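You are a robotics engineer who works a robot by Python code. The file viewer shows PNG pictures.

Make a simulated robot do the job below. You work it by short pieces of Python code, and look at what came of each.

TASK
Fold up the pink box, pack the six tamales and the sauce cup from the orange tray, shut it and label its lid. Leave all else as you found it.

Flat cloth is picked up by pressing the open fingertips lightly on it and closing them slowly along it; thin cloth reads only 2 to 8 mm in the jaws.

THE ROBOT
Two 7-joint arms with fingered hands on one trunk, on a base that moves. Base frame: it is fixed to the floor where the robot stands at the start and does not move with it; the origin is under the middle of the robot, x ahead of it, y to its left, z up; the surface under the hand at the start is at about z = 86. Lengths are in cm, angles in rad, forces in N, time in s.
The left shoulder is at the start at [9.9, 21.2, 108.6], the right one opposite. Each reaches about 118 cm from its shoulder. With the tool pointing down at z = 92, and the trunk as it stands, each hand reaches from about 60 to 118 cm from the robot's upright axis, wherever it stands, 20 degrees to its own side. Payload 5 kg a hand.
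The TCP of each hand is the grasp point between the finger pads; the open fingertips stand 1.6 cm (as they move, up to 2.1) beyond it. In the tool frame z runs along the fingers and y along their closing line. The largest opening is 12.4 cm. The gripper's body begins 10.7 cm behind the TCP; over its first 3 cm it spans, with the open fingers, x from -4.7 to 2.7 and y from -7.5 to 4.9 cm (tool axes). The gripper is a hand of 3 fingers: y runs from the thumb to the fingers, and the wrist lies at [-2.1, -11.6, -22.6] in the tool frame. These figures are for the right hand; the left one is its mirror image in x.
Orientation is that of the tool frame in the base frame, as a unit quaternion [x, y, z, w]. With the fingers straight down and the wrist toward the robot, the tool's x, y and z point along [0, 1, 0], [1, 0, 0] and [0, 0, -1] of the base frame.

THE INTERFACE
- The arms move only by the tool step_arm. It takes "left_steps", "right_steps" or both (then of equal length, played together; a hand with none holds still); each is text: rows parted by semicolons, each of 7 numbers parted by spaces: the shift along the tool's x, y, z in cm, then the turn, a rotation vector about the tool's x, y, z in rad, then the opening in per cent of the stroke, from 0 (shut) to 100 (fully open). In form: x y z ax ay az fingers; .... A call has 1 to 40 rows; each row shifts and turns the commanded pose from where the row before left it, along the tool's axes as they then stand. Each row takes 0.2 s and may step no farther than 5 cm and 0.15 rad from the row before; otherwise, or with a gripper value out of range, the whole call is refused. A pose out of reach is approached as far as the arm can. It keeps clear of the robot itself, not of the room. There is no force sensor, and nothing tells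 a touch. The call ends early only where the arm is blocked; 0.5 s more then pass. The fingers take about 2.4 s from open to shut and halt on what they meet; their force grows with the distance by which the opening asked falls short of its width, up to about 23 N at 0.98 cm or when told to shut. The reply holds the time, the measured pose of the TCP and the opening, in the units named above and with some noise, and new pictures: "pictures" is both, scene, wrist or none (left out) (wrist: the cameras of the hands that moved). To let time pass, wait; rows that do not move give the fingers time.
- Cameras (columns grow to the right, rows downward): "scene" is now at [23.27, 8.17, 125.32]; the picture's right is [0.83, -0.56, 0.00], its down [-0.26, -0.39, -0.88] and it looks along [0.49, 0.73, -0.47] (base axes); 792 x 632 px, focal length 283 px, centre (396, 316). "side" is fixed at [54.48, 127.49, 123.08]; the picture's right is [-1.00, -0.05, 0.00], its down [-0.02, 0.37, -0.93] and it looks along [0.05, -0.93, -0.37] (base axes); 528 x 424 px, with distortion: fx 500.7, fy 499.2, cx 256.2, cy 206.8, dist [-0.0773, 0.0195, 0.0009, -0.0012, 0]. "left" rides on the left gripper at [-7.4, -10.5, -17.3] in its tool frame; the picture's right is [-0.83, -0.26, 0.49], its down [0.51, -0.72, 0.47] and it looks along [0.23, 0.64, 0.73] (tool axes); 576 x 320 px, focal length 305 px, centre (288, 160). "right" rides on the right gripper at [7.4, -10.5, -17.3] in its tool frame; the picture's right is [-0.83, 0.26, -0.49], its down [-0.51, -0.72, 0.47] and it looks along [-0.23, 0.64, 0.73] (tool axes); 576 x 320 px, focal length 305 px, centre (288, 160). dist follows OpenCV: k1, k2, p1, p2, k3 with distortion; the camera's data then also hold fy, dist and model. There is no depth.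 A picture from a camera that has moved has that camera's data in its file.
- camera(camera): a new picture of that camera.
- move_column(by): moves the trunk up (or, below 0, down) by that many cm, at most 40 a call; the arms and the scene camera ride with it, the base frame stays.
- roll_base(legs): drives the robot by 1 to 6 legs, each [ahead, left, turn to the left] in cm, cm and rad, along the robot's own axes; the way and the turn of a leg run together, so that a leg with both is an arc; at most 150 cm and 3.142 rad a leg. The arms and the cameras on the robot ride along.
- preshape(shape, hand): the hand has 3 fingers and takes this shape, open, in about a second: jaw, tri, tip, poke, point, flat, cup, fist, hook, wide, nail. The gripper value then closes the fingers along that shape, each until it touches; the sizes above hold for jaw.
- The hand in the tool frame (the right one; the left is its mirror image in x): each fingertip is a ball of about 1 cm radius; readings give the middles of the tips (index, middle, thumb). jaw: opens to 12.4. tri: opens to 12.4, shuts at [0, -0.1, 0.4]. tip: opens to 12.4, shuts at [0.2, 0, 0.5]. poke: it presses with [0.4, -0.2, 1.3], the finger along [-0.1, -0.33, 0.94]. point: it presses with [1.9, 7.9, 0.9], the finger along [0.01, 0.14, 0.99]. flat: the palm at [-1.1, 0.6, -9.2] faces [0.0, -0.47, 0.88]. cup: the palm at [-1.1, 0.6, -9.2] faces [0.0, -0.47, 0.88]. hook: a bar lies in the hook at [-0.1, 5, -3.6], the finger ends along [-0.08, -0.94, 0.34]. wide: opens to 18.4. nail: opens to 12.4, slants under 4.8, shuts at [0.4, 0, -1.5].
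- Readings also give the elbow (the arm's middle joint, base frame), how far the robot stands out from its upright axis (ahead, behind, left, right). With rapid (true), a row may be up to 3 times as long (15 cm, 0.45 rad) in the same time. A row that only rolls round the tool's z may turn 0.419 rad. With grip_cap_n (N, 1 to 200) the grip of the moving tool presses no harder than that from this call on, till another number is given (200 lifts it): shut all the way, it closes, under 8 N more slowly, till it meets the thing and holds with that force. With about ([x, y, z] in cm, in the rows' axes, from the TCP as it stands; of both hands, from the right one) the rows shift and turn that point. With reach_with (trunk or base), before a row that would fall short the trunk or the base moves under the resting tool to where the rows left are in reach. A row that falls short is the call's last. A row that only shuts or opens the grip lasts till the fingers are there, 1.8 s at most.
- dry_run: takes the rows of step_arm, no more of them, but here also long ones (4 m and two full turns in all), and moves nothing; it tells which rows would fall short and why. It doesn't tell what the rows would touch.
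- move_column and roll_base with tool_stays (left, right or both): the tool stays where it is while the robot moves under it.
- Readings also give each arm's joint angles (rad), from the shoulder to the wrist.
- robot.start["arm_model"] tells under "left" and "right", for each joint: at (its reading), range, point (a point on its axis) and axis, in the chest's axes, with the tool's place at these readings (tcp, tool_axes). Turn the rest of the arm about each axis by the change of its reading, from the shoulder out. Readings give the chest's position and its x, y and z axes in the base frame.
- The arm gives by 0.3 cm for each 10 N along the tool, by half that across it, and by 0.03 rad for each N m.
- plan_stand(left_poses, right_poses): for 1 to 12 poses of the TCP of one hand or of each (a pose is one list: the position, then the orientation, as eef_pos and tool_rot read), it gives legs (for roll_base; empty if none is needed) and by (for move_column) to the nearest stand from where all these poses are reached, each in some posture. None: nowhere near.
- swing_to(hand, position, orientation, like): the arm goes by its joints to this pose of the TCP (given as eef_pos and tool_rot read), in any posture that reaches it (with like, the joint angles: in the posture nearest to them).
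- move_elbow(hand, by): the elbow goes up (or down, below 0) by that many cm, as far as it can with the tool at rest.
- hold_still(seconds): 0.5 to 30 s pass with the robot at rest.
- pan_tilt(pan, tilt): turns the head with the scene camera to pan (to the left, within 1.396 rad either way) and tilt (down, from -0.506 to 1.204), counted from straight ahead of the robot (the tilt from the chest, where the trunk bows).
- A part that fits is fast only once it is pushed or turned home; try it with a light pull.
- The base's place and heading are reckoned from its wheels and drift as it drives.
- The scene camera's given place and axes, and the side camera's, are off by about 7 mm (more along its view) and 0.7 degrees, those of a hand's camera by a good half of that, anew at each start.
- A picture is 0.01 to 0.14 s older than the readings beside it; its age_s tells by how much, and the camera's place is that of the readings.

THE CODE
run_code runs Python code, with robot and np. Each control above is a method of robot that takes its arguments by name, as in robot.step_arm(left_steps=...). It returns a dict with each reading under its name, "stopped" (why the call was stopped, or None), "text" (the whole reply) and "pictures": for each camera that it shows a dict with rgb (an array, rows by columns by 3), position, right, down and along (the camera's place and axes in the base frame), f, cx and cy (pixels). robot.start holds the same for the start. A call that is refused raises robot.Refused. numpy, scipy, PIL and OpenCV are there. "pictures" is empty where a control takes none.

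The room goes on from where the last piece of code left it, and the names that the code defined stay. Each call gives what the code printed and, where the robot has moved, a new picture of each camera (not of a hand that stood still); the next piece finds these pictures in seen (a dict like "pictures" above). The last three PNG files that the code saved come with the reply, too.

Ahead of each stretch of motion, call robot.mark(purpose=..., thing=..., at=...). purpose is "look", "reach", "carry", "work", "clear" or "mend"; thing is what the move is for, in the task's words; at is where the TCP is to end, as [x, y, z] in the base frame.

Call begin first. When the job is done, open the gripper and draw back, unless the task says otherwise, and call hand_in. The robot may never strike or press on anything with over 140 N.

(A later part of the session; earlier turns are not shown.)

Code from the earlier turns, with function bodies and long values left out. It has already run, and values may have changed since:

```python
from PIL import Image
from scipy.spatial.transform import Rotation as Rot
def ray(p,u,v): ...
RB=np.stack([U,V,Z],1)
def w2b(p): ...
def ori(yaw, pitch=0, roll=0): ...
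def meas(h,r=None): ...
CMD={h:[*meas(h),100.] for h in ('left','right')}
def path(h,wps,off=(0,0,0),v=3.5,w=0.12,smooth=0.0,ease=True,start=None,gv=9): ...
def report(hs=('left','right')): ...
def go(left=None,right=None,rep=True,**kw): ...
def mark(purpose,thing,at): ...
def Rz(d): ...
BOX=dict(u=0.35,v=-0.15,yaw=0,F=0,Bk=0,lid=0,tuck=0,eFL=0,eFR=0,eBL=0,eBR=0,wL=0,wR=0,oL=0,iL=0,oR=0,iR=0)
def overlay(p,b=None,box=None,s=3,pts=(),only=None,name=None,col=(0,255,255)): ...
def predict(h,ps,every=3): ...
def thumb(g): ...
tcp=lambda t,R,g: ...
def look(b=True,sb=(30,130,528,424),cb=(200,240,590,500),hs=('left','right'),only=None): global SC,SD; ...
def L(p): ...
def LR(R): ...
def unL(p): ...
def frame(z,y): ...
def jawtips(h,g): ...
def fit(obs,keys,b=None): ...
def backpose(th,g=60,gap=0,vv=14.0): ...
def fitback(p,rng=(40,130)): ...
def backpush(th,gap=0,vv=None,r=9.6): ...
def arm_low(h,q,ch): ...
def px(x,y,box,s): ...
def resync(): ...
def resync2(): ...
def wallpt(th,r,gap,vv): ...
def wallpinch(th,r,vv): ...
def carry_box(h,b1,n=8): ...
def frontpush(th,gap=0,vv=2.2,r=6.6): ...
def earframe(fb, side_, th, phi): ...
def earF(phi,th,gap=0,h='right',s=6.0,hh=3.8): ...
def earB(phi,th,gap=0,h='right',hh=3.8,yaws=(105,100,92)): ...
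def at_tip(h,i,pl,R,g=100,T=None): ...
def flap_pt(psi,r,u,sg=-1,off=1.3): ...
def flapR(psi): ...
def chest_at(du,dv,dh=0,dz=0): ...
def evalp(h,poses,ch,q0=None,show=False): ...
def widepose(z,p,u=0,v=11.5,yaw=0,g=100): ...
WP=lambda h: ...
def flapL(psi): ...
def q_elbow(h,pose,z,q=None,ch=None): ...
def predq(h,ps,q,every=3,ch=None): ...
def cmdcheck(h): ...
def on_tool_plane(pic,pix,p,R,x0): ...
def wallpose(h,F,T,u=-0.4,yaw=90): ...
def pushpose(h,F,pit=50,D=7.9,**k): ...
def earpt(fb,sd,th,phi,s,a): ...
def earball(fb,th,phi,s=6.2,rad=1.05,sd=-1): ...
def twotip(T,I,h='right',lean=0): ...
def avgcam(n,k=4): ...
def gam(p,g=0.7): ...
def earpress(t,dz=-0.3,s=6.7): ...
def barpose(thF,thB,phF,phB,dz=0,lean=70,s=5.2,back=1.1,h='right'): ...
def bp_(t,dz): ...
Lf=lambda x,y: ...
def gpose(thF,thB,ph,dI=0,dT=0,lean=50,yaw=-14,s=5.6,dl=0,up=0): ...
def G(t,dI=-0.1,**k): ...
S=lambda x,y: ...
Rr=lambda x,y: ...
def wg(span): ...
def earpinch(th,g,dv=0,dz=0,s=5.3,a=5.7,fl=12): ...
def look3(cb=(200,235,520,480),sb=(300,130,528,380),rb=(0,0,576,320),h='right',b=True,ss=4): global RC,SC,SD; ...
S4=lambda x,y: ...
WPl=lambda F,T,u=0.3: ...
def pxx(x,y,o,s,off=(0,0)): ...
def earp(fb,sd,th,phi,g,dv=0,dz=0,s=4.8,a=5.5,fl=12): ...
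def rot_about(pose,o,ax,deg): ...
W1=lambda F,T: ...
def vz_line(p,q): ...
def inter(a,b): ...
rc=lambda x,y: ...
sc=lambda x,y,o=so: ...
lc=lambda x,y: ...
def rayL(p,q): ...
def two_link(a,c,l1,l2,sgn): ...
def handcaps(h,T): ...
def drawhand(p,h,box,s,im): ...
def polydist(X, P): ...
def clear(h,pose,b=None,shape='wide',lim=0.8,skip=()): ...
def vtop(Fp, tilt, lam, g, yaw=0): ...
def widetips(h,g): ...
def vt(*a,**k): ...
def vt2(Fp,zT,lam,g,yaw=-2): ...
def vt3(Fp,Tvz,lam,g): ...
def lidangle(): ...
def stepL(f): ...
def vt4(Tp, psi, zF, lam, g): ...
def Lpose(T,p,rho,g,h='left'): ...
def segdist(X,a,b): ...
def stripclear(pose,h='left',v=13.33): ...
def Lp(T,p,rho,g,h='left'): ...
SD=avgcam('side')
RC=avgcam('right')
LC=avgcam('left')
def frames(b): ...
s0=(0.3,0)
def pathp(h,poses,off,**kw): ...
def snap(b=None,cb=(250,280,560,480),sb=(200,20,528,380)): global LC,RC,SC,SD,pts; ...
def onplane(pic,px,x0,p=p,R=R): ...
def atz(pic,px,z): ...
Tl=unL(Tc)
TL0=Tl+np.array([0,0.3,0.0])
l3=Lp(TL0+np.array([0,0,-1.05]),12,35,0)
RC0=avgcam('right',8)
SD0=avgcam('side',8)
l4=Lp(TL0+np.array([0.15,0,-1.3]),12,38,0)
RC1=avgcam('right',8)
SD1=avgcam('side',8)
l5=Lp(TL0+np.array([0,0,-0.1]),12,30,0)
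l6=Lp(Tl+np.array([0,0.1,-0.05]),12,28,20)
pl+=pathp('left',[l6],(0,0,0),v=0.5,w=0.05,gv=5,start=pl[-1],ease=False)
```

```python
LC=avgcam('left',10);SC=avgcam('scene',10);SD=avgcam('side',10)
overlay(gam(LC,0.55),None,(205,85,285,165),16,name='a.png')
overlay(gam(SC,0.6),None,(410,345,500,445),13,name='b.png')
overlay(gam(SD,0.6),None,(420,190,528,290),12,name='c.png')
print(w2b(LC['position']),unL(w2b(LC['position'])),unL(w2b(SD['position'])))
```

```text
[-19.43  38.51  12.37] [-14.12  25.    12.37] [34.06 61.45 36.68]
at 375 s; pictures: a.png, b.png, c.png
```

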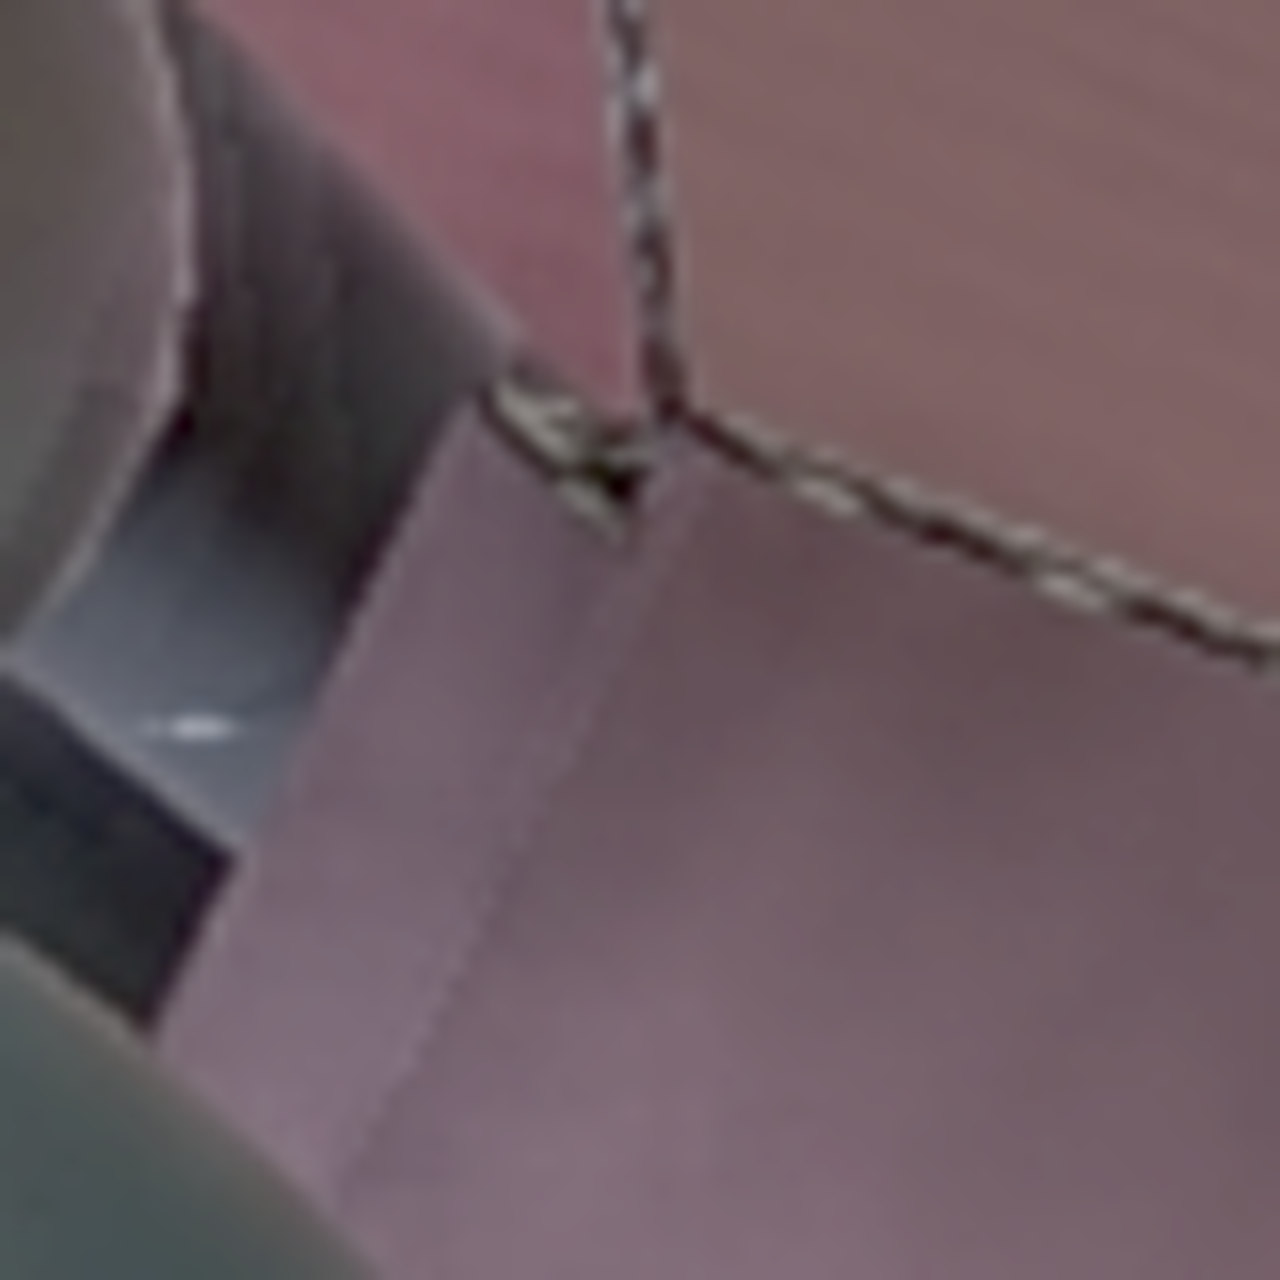

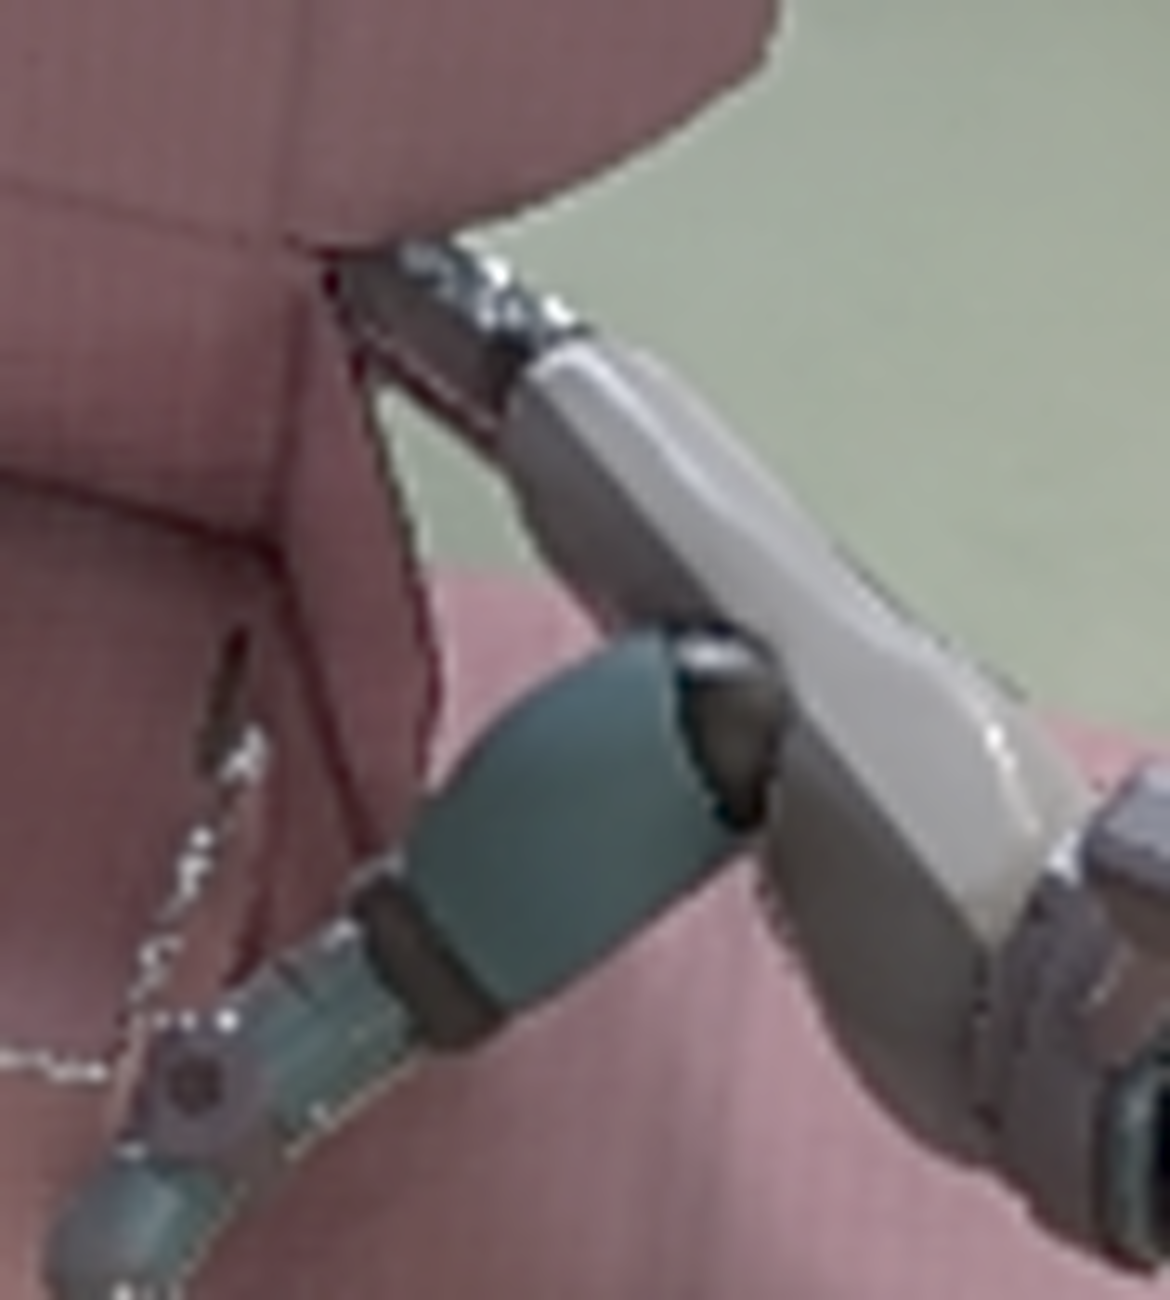

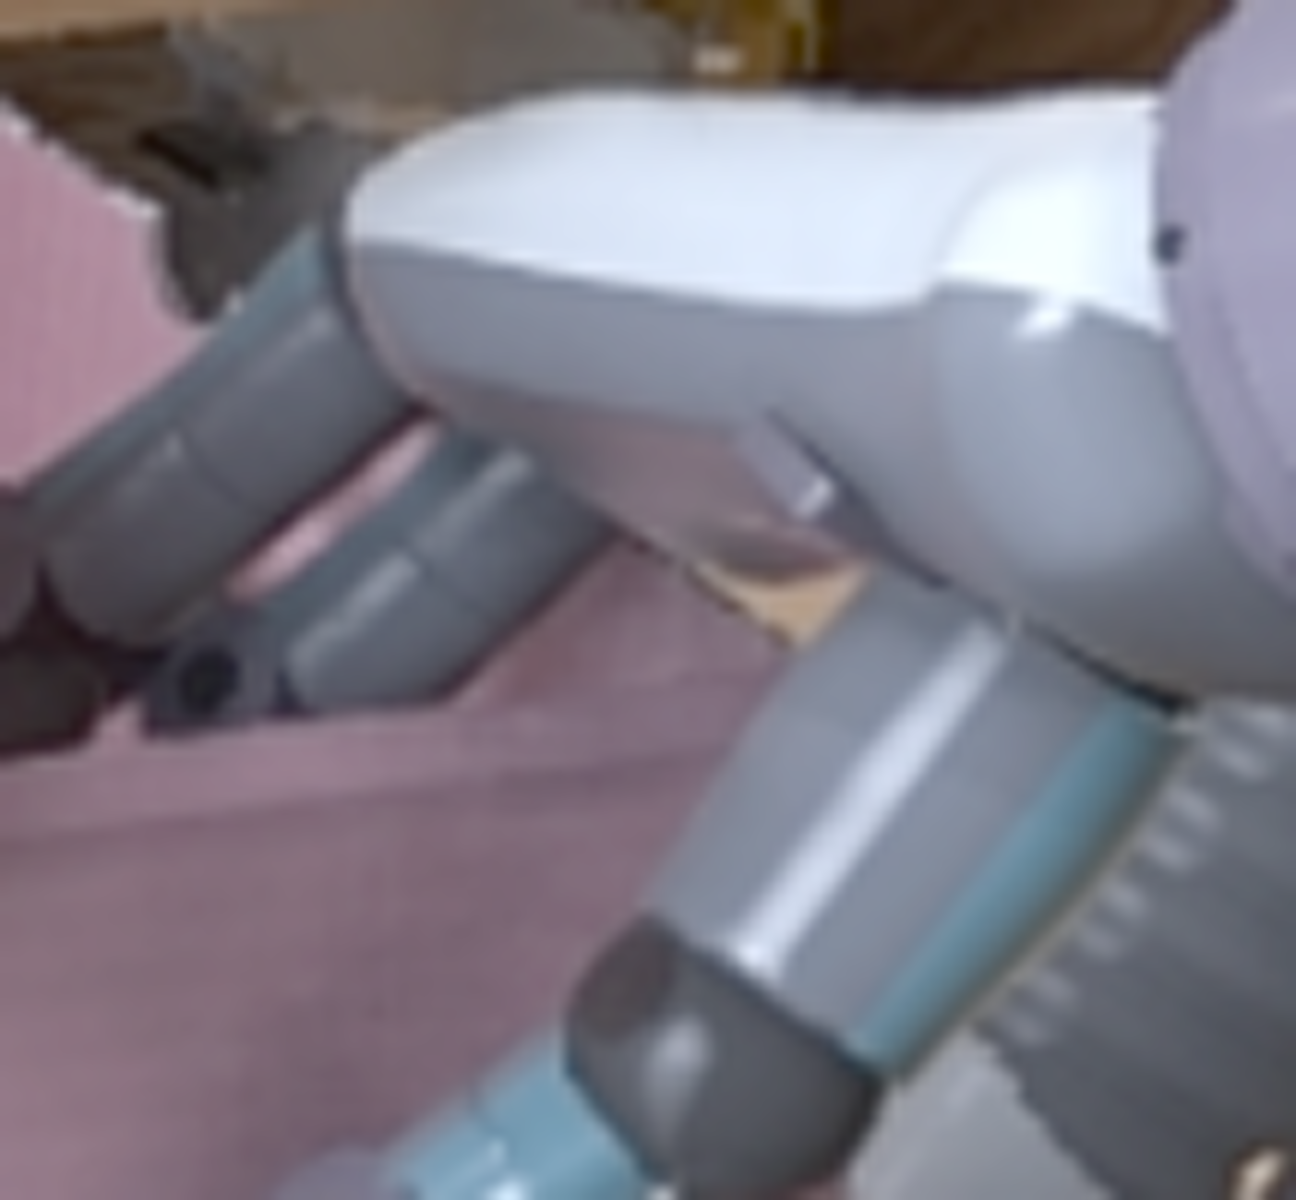

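```python
def lray(pic,px):
    o_=unL(w2b(pic['position']));d=(RB.T@ray(pic,*px))@Rz(BOX['yaw']);return o_,d/np.linalg.norm(d)
off=(-10,-12)
f=lambda x,y:pxx(x,y,(205,85),16,off)
for n,px in (('bottom',pxx(1415,1015,(150,0),6,off)),('topcorner',f(700,440)),('crease a',f(705,480)),('crease b',f(335,1200)),('hinge',f(628,535)),('strip end',f(480,400)),('sil b',f(160,1040)),('fw top',f(645,380)),('fw top2',f(610,0))):
    o_,d=lray(LC,px);e=np.degrees(np.arctan2(-d[2],-d[1]))
    t=(13.55-o_[1])/d[1];t2=(-7.9-o_[0])/d[0];t3=(-8.2-o_[0])/d[0]
    print(n,'elev %.2f'%e,'at v=13.55',(o_+t*d).round(2),'at u=-7.9',(o_+t2*d).round(2),'at u=-8.2',(o_+t3*d).round(2))
# palm silhouettes in the tool frame
pL,RL=meas('left')
def tray(pic,px,p,R):
    o_=(w2b(pic['position'])-p)@R;d=(RB.T@ray(pic,*px))@R;return o_,d/np.linalg.norm(d)
A1=tray(LC,pxx(200,580,(150,0),6,off),pL,RL);print(A1)
for px in ((775,580),(700,560),(620,520)):
    o_,d=tray(SD,pxx(*px,(420,190),12),pL,RL);print(px,[(o_+d*(y-o_[1])/d[1]).round(2) for y in (0,1,2,3,4)])
for px in ((200,350),(350,470),(400,560),(385,660),(270,810)):
    o_,d=tray(LC,pxx(*px,(150,0),6,off),pL,RL);print(px,[(o_+d*(y-o_[1])/d[1]).round(2) for y in (0,1,2,3,4)])
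pR,RR=meas('right')
for px in ((510,400),(500,450),(520,520),(560,590),(605,640)):
    o_,d=tray(SC,pxx(*px,(410,345),13,s0),pR,RR);print(px,[(o_+d*(x-o_[0])/d[0]).round(2) for x in (1.5,0.5,-1,-2.5)])
```

```text
bottom elev 47.38 at v=13.55 [-7.94 13.55 -0.07] at u=-7.9 [-7.9  13.48 -0.15] at u=-8.2 [-8.2  14.04  0.46]
topcorner elev 18.67 at v=13.55 [-8.2  13.55  8.5 ] at u=-7.9 [-7.9  12.98  8.31] at u=-8.2 [-8.2  13.56  8.5 ]
crease a elev 18.97 at v=13.55 [-8.09 13.55  8.43] at u=-7.9 [-7.9  13.19  8.31] at u=-8.2 [-8.2  13.76  8.51]
crease b elev 19.32 at v=13.55 [-5.34 13.55  8.35] at u=-7.9 [-7.9  16.89  9.52] at u=-8.2 [-8.2  17.28  9.66]
hinge elev 18.44 at v=13.55 [-7.84 13.55  8.55] at u=-7.9 [-7.9  13.65  8.59] at u=-8.2 [-8.2  14.2   8.77]
strip end elev 15.95 at v=13.55 [-8.07 13.55  9.1 ] at u=-7.9 [-7.9  13.22  9.  ] at u=-8.2 [-8.2  13.79  9.17]
sil b elev 16.10 at v=13.55 [-5.72 13.55  9.06] at u=-7.9 [-7.9  16.52  9.92] at u=-8.2 [-8.2  16.93 10.04]
fw top elev 17.69 at v=13.55 [-8.31 13.55  8.72] at u=-7.9 [-7.9  12.75  8.46] at u=-8.2 [-8.2  13.34  8.65]
fw top2 elev 15.11 at v=13.55 [-9.29 13.55  9.28] at u=-7.9 [-7.9  10.27  8.39] at u=-8.2 [-8.2  10.98  8.58]
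(array([ -7.36, -10.54, -17.41]), array([0.38, 0.79, 0.47]))
(775, 580) [array([-1.67,  0.  , -9.42]), array([-2.71,  1.  , -9.12]), array([-3.75,  2.  , -8.81]), array([-4.79,  3.  , -8.51]), array([-5.83,  4.  , -8.21])]
(700, 560) [array([-0.67,  0.  , -9.25]), array([-1.69,  1.  , -8.95]), array([-2.71,  2.  , -8.64]), array([-3.72,  3.  , -8.33]), array([-4.74,  4.  , -8.02])]
(620, 520) [array([ 0.55,  0.  , -9.26]), array([-0.44,  1.  , -8.95]), array([-1.43,  2.  , -8.64]), array([-2.42,  3.  , -8.34]), array([-3.41,  4.  , -8.03])]
(200, 350) [array([ -3.49,   0.  , -12.43]), array([ -3.13,   1.  , -11.96]), array([ -2.76,   2.  , -11.49]), array([ -2.39,   3.  , -11.01]), array([ -2.03,   4.  , -10.54])]
(350, 470) [array([ -3.61,   0.  , -11.17]), array([ -3.26,   1.  , -10.57]), array([-2.9 ,  2.  , -9.98]), array([-2.54,  3.  , -9.39]), array([-2.19,  4.  , -8.8 ])]
(400, 560) [array([ -3.39,   0.  , -10.37]), array([-3.01,  1.  , -9.71]), array([-2.63,  2.  , -9.04]), array([-2.26,  3.  , -8.37]), array([-1.88,  4.  , -7.7 ])]
(385, 660) [array([-2.73,  0.  , -9.75]), array([-2.3 ,  1.  , -9.02]), array([-1.86,  2.  , -8.29]), array([-1.42,  3.  , -7.57]), array([-0.98,  4.  , -6.84])]
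(270, 810) [array([-1.13,  0.  , -9.2 ]), array([-0.54,  1.  , -8.42]), array([ 0.05,  2.  , -7.64]), array([ 0.64,  3.  , -6.86]), array([ 1.23,  4.  , -6.08])]
(510, 400) [array([ 1.5 ,  3.5 , -8.85]), array([ 0.5 ,  4.39, -8.57]), array([-1.  ,  5.71, -8.15]), array([-2.5 ,  7.04, -7.72])]
(500, 450) [array([ 1.5 ,  2.5 , -8.63]), array([ 0.5 ,  3.36, -8.34]), array([-1.  ,  4.65, -7.91]), array([-2.5 ,  5.95, -7.48])]
(520, 520) [array([ 1.5 ,  0.99, -8.89]), array([ 0.5 ,  1.82, -8.61]), array([-1.  ,  3.06, -8.19]), array([-2.5 ,  4.31, -7.76])]
(560, 590) [array([ 1.5 , -0.54, -9.46]), array([ 0.5 ,  0.26, -9.19]), array([-1.  ,  1.46, -8.79]), array([-2.5 ,  2.66, -8.38])]
(605, 640) [array([  1.5 ,  -1.64, -10.12]), array([ 0.5 , -0.87, -9.86]), array([-1.  ,  0.3 , -9.48]), array([-2.5 ,  1.46, -9.09])]
at 375 s; pictures: none, as the robot has not moved
```

```python
l7=Lp(Tl+np.array([0,0.15,-0.05]),4,3,17)
l8=Lp(Tl+np.array([0,0.35,-0.1]),3,0,0)
pl=pathp('left',[l7],jawtips('left',19)[2],v=1,w=0.09)
pl+=pathp('left',[l8],(0,0,0),v=0.4,w=0.05,gv=3.5,start=pl[-1],ease=False)
print(len(pl))
mark('mend','inner wall of the pink box',l8[0])
go(left=pl+[pl[-1]]*2);report(('right',))
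snap()
overlay(gam(RC,0.55),None,(30,110,230,310),6,name='a.png');overlay(gam(SD,0.8),None,(340,190,528,340),7,name='b.png');overlay(gam(LC,0.6),None,(150,0,450,240),5,name='c.png');
```

```text
13
left tcp [-6.23 25.58  2.1 ] err [ 0.01  0.48 -0.16] rot err [ 0.43 -0.13  0.04] w 1.35 elbow [-44.  54.  16.] q [ 0.72  0.94 -0.31  1.86  1.64 -1.51 -1.13]
   tips [[-7.19, 24.71, 1.9], [-4.7, 24.57, 1.99], [-5.98, 27.13, 1.78]]
right tcp [-6.84  1.79  4.31] err [-0.02 -0.61 -0.05] rot err [-0.03  0.36  0.9 ] w 16.98 elbow [-38. -59.  13.] q [ 0.93  0.8  -1.06  2.09  0.74 -0.41  1.44]
   tips [[2.98, 2.29, 5.31], [2.03, 2.03, 2.72], [-16.3, -1.16, 5.12]]
R tips local [array([ 10.13, -10.02,   5.31]), array([  9.19, -10.33,   2.72]), array([ -8.95, -14.46,   5.12])] [[0.83, 9.73, -1.54], [-1.6, 8.85, -0.53], [-0.24, -9.83, -1.47]]
L tips local [array([-1.18, 11.85,  1.9 ]), array([ 1.31, 11.84,  1.99]), array([-0.1 , 14.33,  1.78])] [[-0.91, 0.9, 0.24], [1.58, 0.92, 0.15], [0.17, -1.58, 0.25]]
at 378 s; pictures: scene, left, side, a.png, b.png, c.png
```

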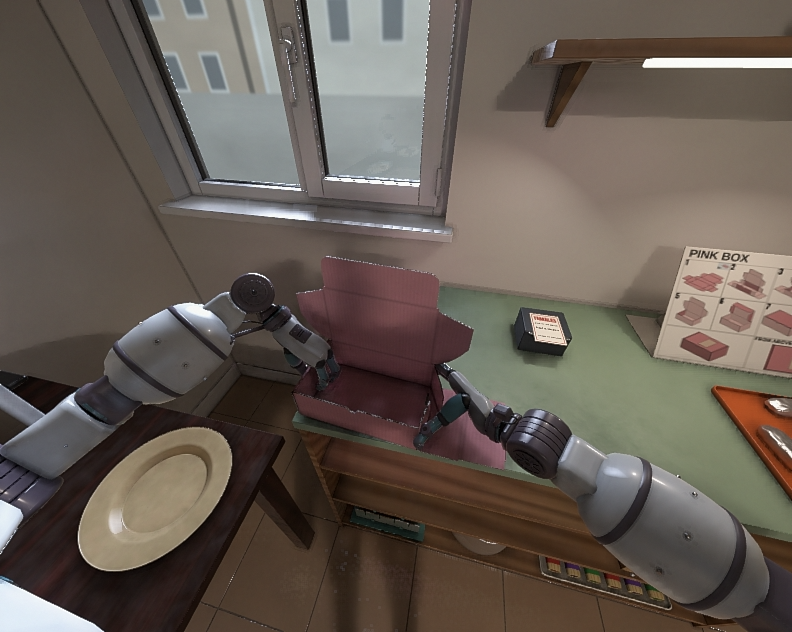

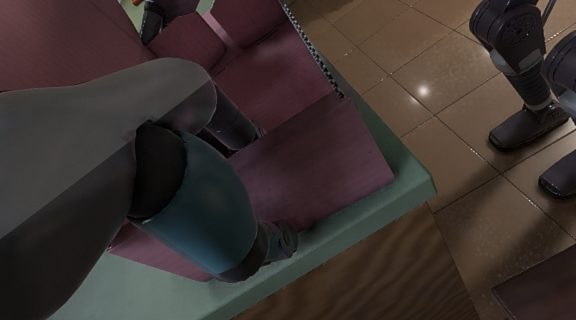

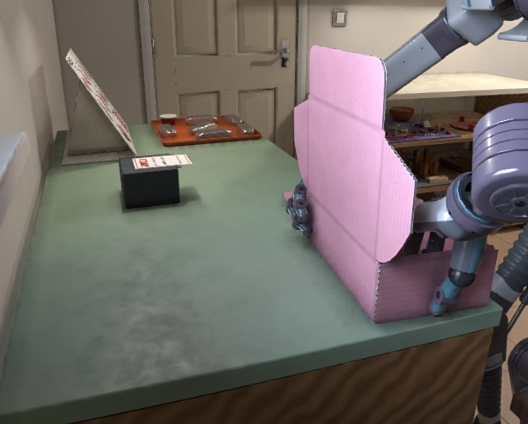

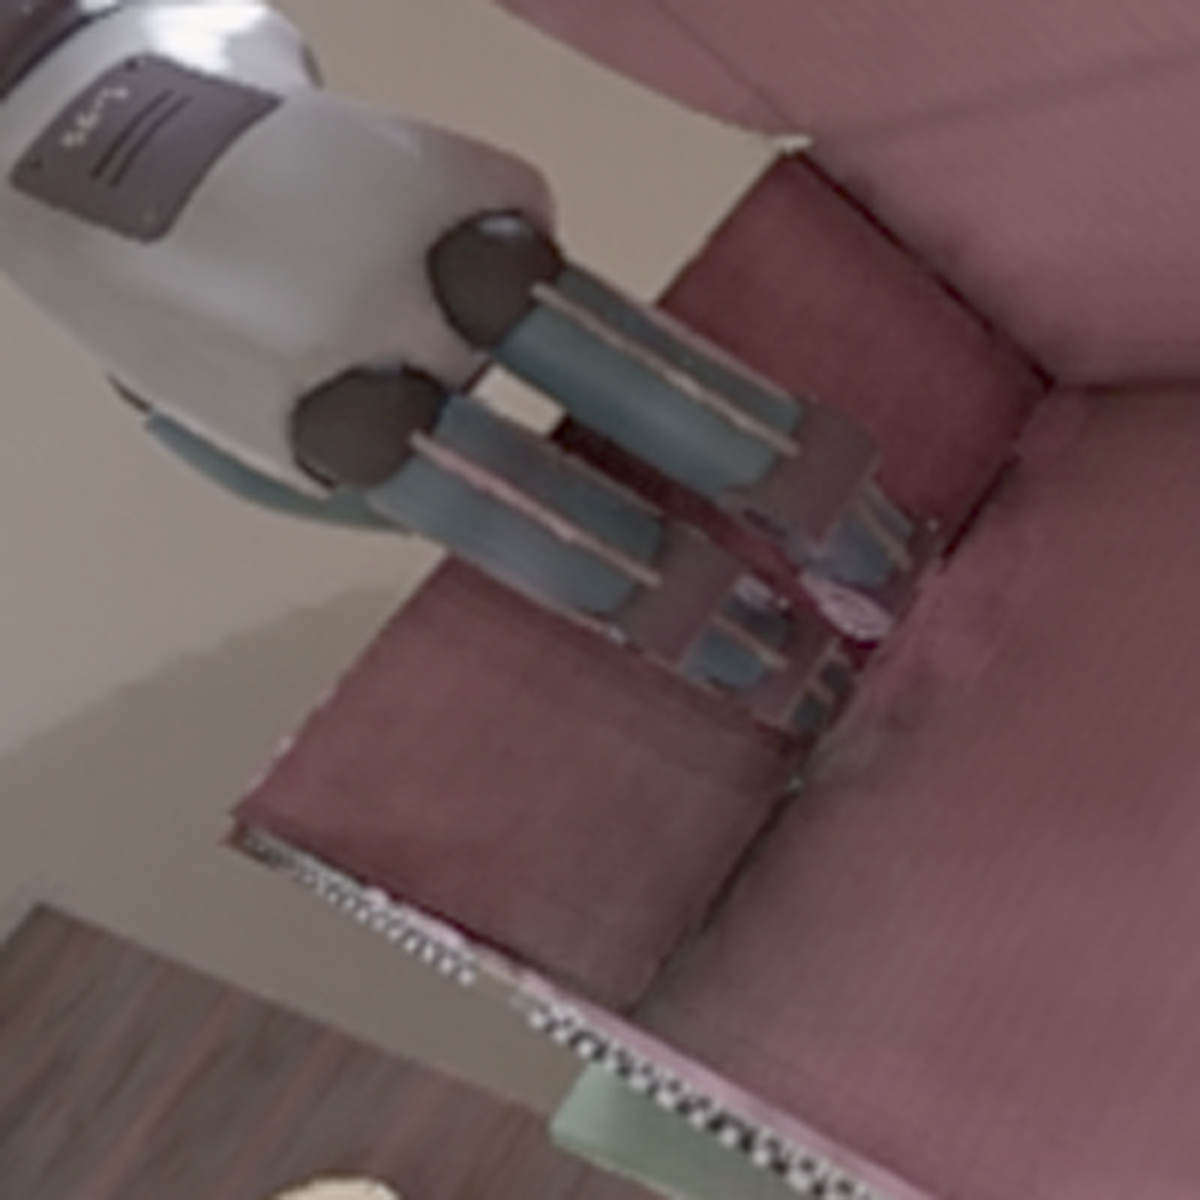

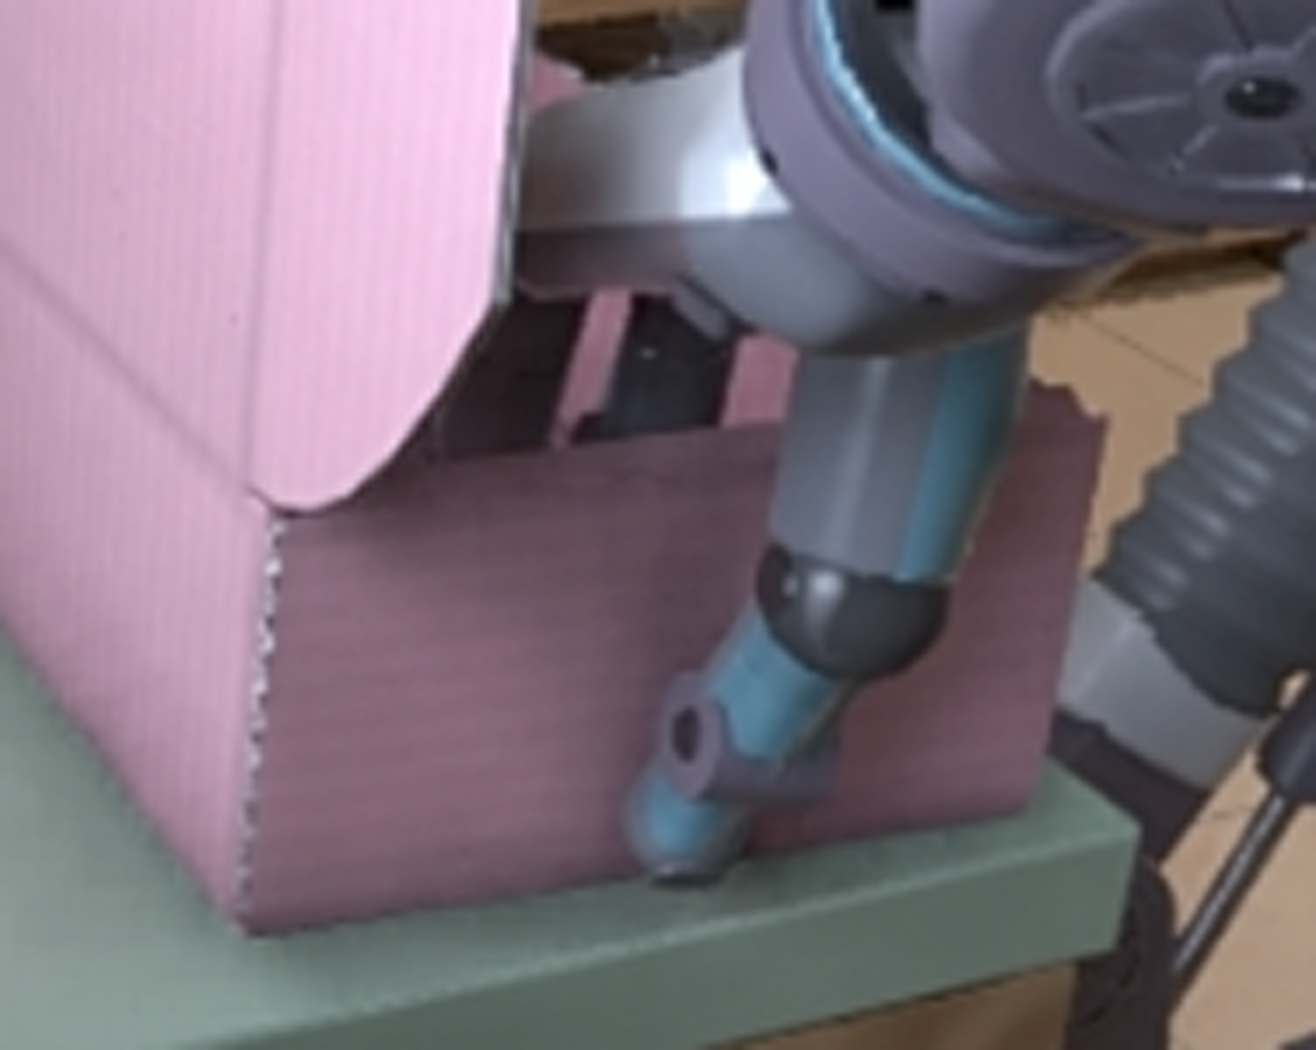

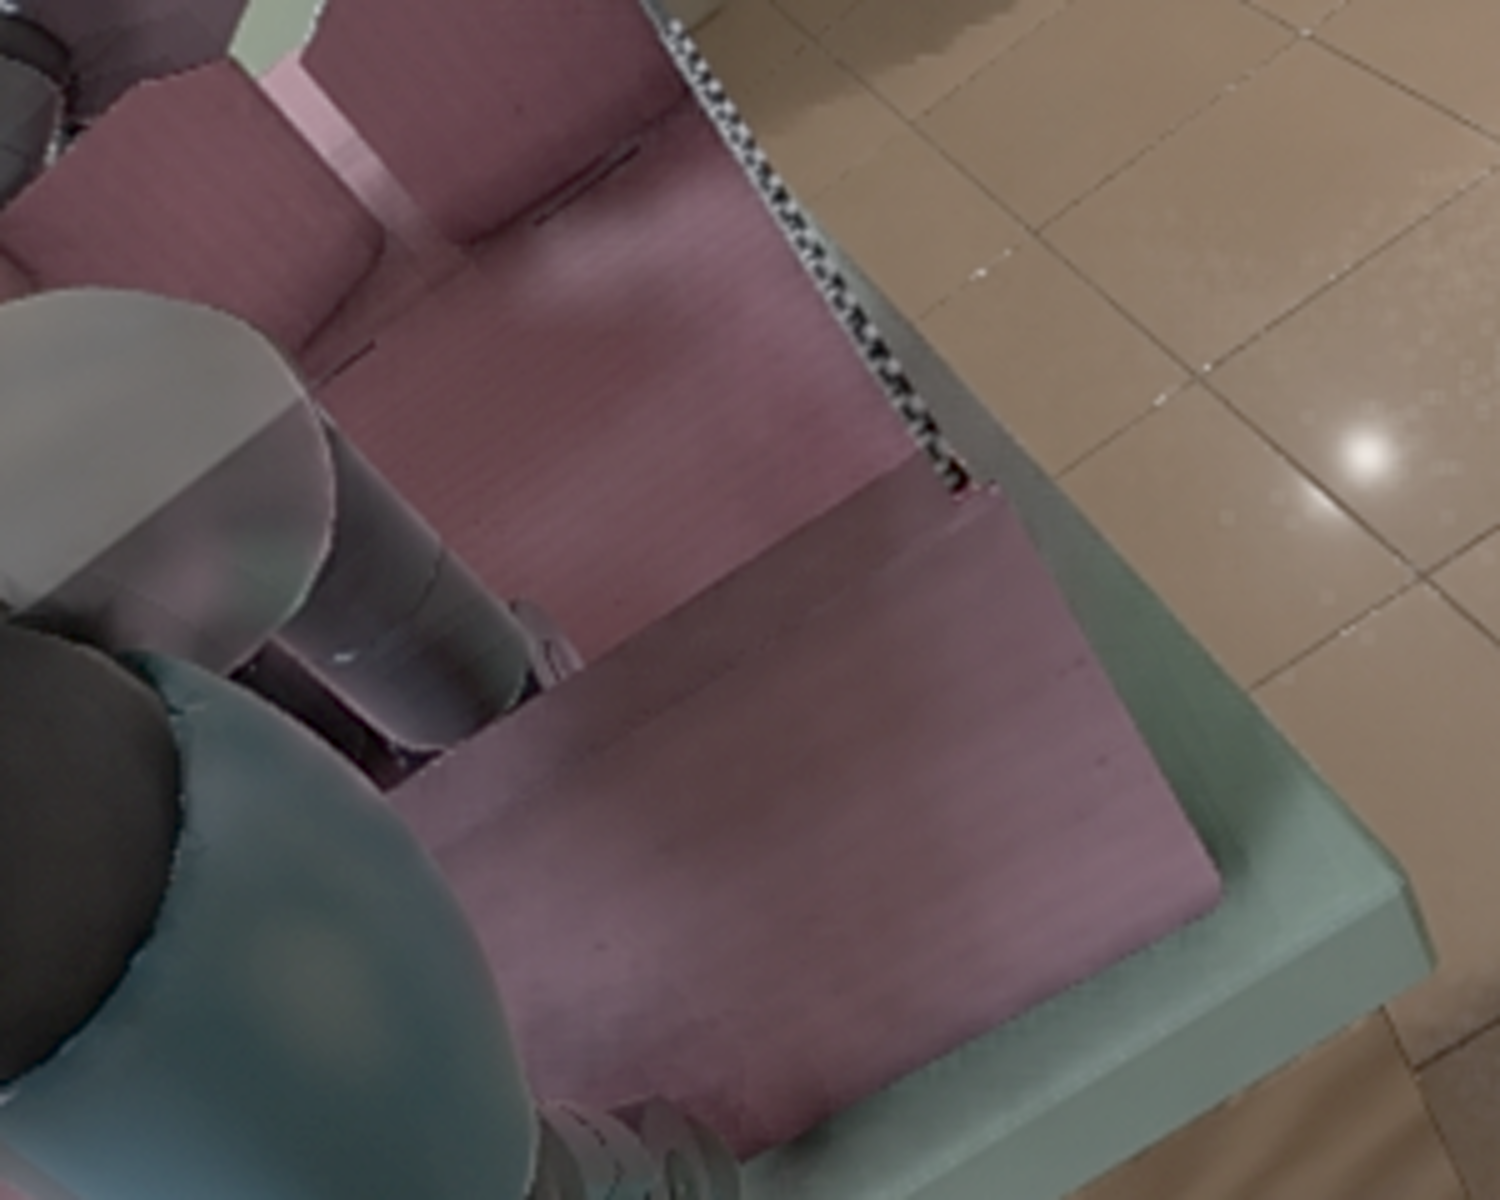

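```python
DF=np.array([-0.1,-0.33,0.94]);DF/=np.linalg.norm(DF);PK=np.array([0.4,-0.2,1.3]);PKC=PK-DF*1.0
def pokeR(h,yaw,dirw):
    # orientation (local) with the poke finger along dirw, heading yaw
    df=DF*np.array([1 if h=='right' else -1,1,1]);R0=ori(yaw,19.3);a=R0@df;b=np.array(dirw,float)/np.linalg.norm(dirw)
    ax=np.cross(a,b);return Rot.from_rotvec(ax/np.linalg.norm(ax)*np.arccos(a@b)).as_matrix()@R0
def pokep(h,ball,yaw,dirw,g=100):
    R=pokeR(h,yaw,dirw);c=PKC*np.array([1 if h=='right' else -1,1,1]);return [L(np.array(ball,float)-R@c),LR(R),g]
c=CMD['right'];dret=Rz(BOX['yaw'])@np.array([-0.05,-0.92,0.39])
st=[c[0],c[1],100]
r1=[c[0]+dret*13,c[1],100]
pret=[st]+path('right',[[c[0]+dret*2.0,c[1],100],r1],v=2.6,start=st,smooth=0.3)
for yaw in (60,75,90):
    hov=pokep('right',(-6.0,11.5,12.5),yaw,(0.25,0.0,-1));mid=[L((-7,-6,17)),Rot.from_matrix([r1[1],hov[1]]).mean().as_matrix(),100]
    pp=path('right',[mid,hov],start=r1,v=4,w=0.13,smooth=2)
    print(yaw,len(pp));predict('right',pret+pp,4)
```

```text
60 13
0 [-6.8  2.4  4.4] [ 0.91  0.78 -1.04  2.09  0.7  -0.44  1.45] e 0.00 m 0.42 bulb,elb,wr [-22. -33.  11.] [-38. -58.  12.] [-15. -20.  12.]
4 [-7.4 -3.6  6.9] [ 0.95  0.94 -1.06  2.16  0.83 -0.36  1.42] e 0.00 m 0.36 bulb,elb,wr [-22. -39.  15.] [-40. -63.  17.] [-16. -26.  15.]
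8 [-8.1 -9.5  9.4] [ 1.05  1.11 -1.14  2.2   1.03 -0.25  1.32] e 0.00 m 0.32 bulb,elb,wr [-23. -44.  19.] [-41. -68.  24.] [-16. -32.  17.]
12 [-11.1  -0.3  13.4] [ 1.08  0.92 -1.08  2.33  0.67 -0.59  1.33] e 0.00 m 0.18 bulb,elb,wr [-23. -35.  22.] [-36. -63.  19.] [-19. -22.  24.]
16 [-12.9  11.8  15.3] [ 1.27  0.59 -1.24  2.34  0.43 -0.94  1.11] e 0.00 m 0.17 bulb,elb,wr [-21. -21.  25.] [-25. -51.  17.] [-21.  -8.  29.]
20 [-11.9  23.1  13.1] [ 1.43  0.3  -1.44  2.17  0.27 -1.07  0.87] e 0.00 m 0.35 bulb,elb,wr [-20.  -8.  25.] [-17. -38.  19.] [-22.   5.  28.]
21 [-11.8  24.1  12.8] [ 1.44  0.27 -1.46  2.15  0.26 -1.07  0.84] e 0.00 m 0.37 bulb,elb,wr [-20.  -7.  25.] [-16. -36.  19.] [-22.   7.  28.]
75 15
0 [-6.8  2.4  4.4] [ 0.91  0.78 -1.04  2.09  0.7  -0.44  1.45] e 0.00 m 0.42 bulb,elb,wr [-22. -33.  11.] [-38. -58.  12.] [-15. -20.  12.]
4 [-7.4 -3.6  6.9] [ 0.95  0.94 -1.06  2.16  0.83 -0.36  1.42] e 0.00 m 0.36 bulb,elb,wr [-22. -39.  15.] [-40. -63.  17.] [-16. -26.  15.]
8 [-8.1 -9.5  9.4] [ 1.05  1.11 -1.14  2.2   1.03 -0.25  1.32] e 0.00 m 0.32 bulb,elb,wr [-23. -44.  19.] [-41. -68.  24.] [-16. -32.  17.]
12 [-10.7  -1.7  12.9] [ 1.12  0.97 -1.13  2.29  0.81 -0.47  1.24] e 0.00 m 0.22 bulb,elb,wr [-22. -37.  22.] [-36. -64.  21.] [-17. -24.  23.]
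16 [-12.9   8.5  15.5] [ 1.32  0.72 -1.25  2.31  0.67 -0.71  1.03] e 0.00 m 0.20 bulb,elb,wr [-20. -27.  25.] [-26. -56.  20.] [-18. -13.  28.]
20 [-12.4  18.9  14.1] [ 1.5   0.45 -1.42  2.18  0.58 -0.81  0.76] e 0.00 m 0.33 bulb,elb,wr [-17. -14.  27.] [-17. -45.  23.] [-18.  -1.  29.]
23 [-11.7  24.2  12.8] [ 1.58  0.32 -1.51  2.08  0.55 -0.83  0.62] e 0.00 m 0.43 bulb,elb,wr [-15.  -8.  28.] [-14. -38.  25.] [-18.   6.  29.]
90 16
0 [-6.8  2.4  4.4] [ 0.91  0.78 -1.04  2.09  0.7  -0.44  1.45] e 0.00 m 0.42 bulb,elb,wr [-22. -33.  11.] [-38. -58.  12.] [-15. -20.  12.]
4 [-7.4 -3.6  6.9] [ 0.95  0.94 -1.06  2.16  0.83 -0.36  1.42] e 0.00 m 0.36 bulb,elb,wr [-22. -39.  15.] [-40. -63.  17.] [-16. -26.  15.]
8 [-8.1 -9.5  9.4] [ 1.05  1.11 -1.14  2.2   1.03 -0.25  1.32] e 0.00 m 0.32 bulb,elb,wr [-23. -44.  19.] [-41. -68.  24.] [-16. -32.  17.]
12 [-10.6  -2.3  12.7] [ 1.19  0.99 -1.21  2.25  0.95 -0.37  1.13] e 0.00 m 0.26 bulb,elb,wr [-21. -38.  22.] [-36. -65.  23.] [-16. -25.  22.]
16 [-12.9   7.2  15.6] [ 1.41  0.78 -1.34  2.26  0.91 -0.53  0.86] e 0.00 m 0.25 bulb,elb,wr [-18. -29.  26.] [-26. -58.  24.] [-16. -15.  28.]
20 [-12.6  16.9  14.6] [ 1.62  0.52 -1.5   2.13  0.92 -0.59  0.54] e 0.00 m 0.38 bulb,elb,wr [-14. -17.  29.] [-17. -48.  28.] [-14.  -3.  30.]
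24 [-11.6  24.3  12.9] [ 1.76  0.32 -1.63  1.99  0.96 -0.6   0.29] e 0.00 m 0.53 bulb,elb,wr [-11.  -8.  31.] [-12. -38.  33.] [-13.   6.  30.]
at 378 s; pictures: none, as the robot has not moved
```

```python
mark('clear','pink box',r1[0])
go(right=pret);report(('left',))
snap()
overlay(gam(SD,0.8),BOX,(300,130,528,340),5,name='b.png');overlay(gam(LC,0.6),None,(150,0,450,240),5,name='c.png');
```

```text
right tcp [-7.99 -9.66  9.46] err [ 0.09 -0.15  0.03] rot err [-0.12 -0.06 -0.  ] w 18.34 elbow [-41. -68.  25.] q [ 1.05  1.11 -1.15  2.2   1.   -0.26  1.35]
   tips [[2.39, -9.48, 10.74], [2.3, -10.6, 8.47], [-17.91, -12.83, 10.68]]
left tcp [-6.33 25.24  2.2 ] err [-0.09  0.15 -0.06] rot err [ 0.    0.07 -0.19] w 1.06 elbow [-44.  53.  16.] q [ 0.72  0.93 -0.31  1.86  1.65 -1.51 -1.13]
   tips [[-7.14, 24.3, 1.99], [-4.81, 24.23, 2.1], [-6.08, 26.59, 1.93]]
R tips local [array([ 10.14, -21.8 ,  10.74]), array([ 10.11, -22.93,   8.47]), array([ -9.95, -26.19,  10.68])] [[0.93, 10.25, -1.85], [-1.59, 10.08, -1.88], [0.05, -10.3, -1.94]]
L tips local [array([-1.11, 11.44,  1.99]), array([ 1.22, 11.49,  2.1 ]), array([-0.17, 13.78,  1.93])] [[-0.75, 0.97, 0.26], [1.58, 0.92, 0.15], [0.18, -1.37, 0.2]]
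at 381 s; pictures: scene, right, left, side, a.png, b.png, c.png
```

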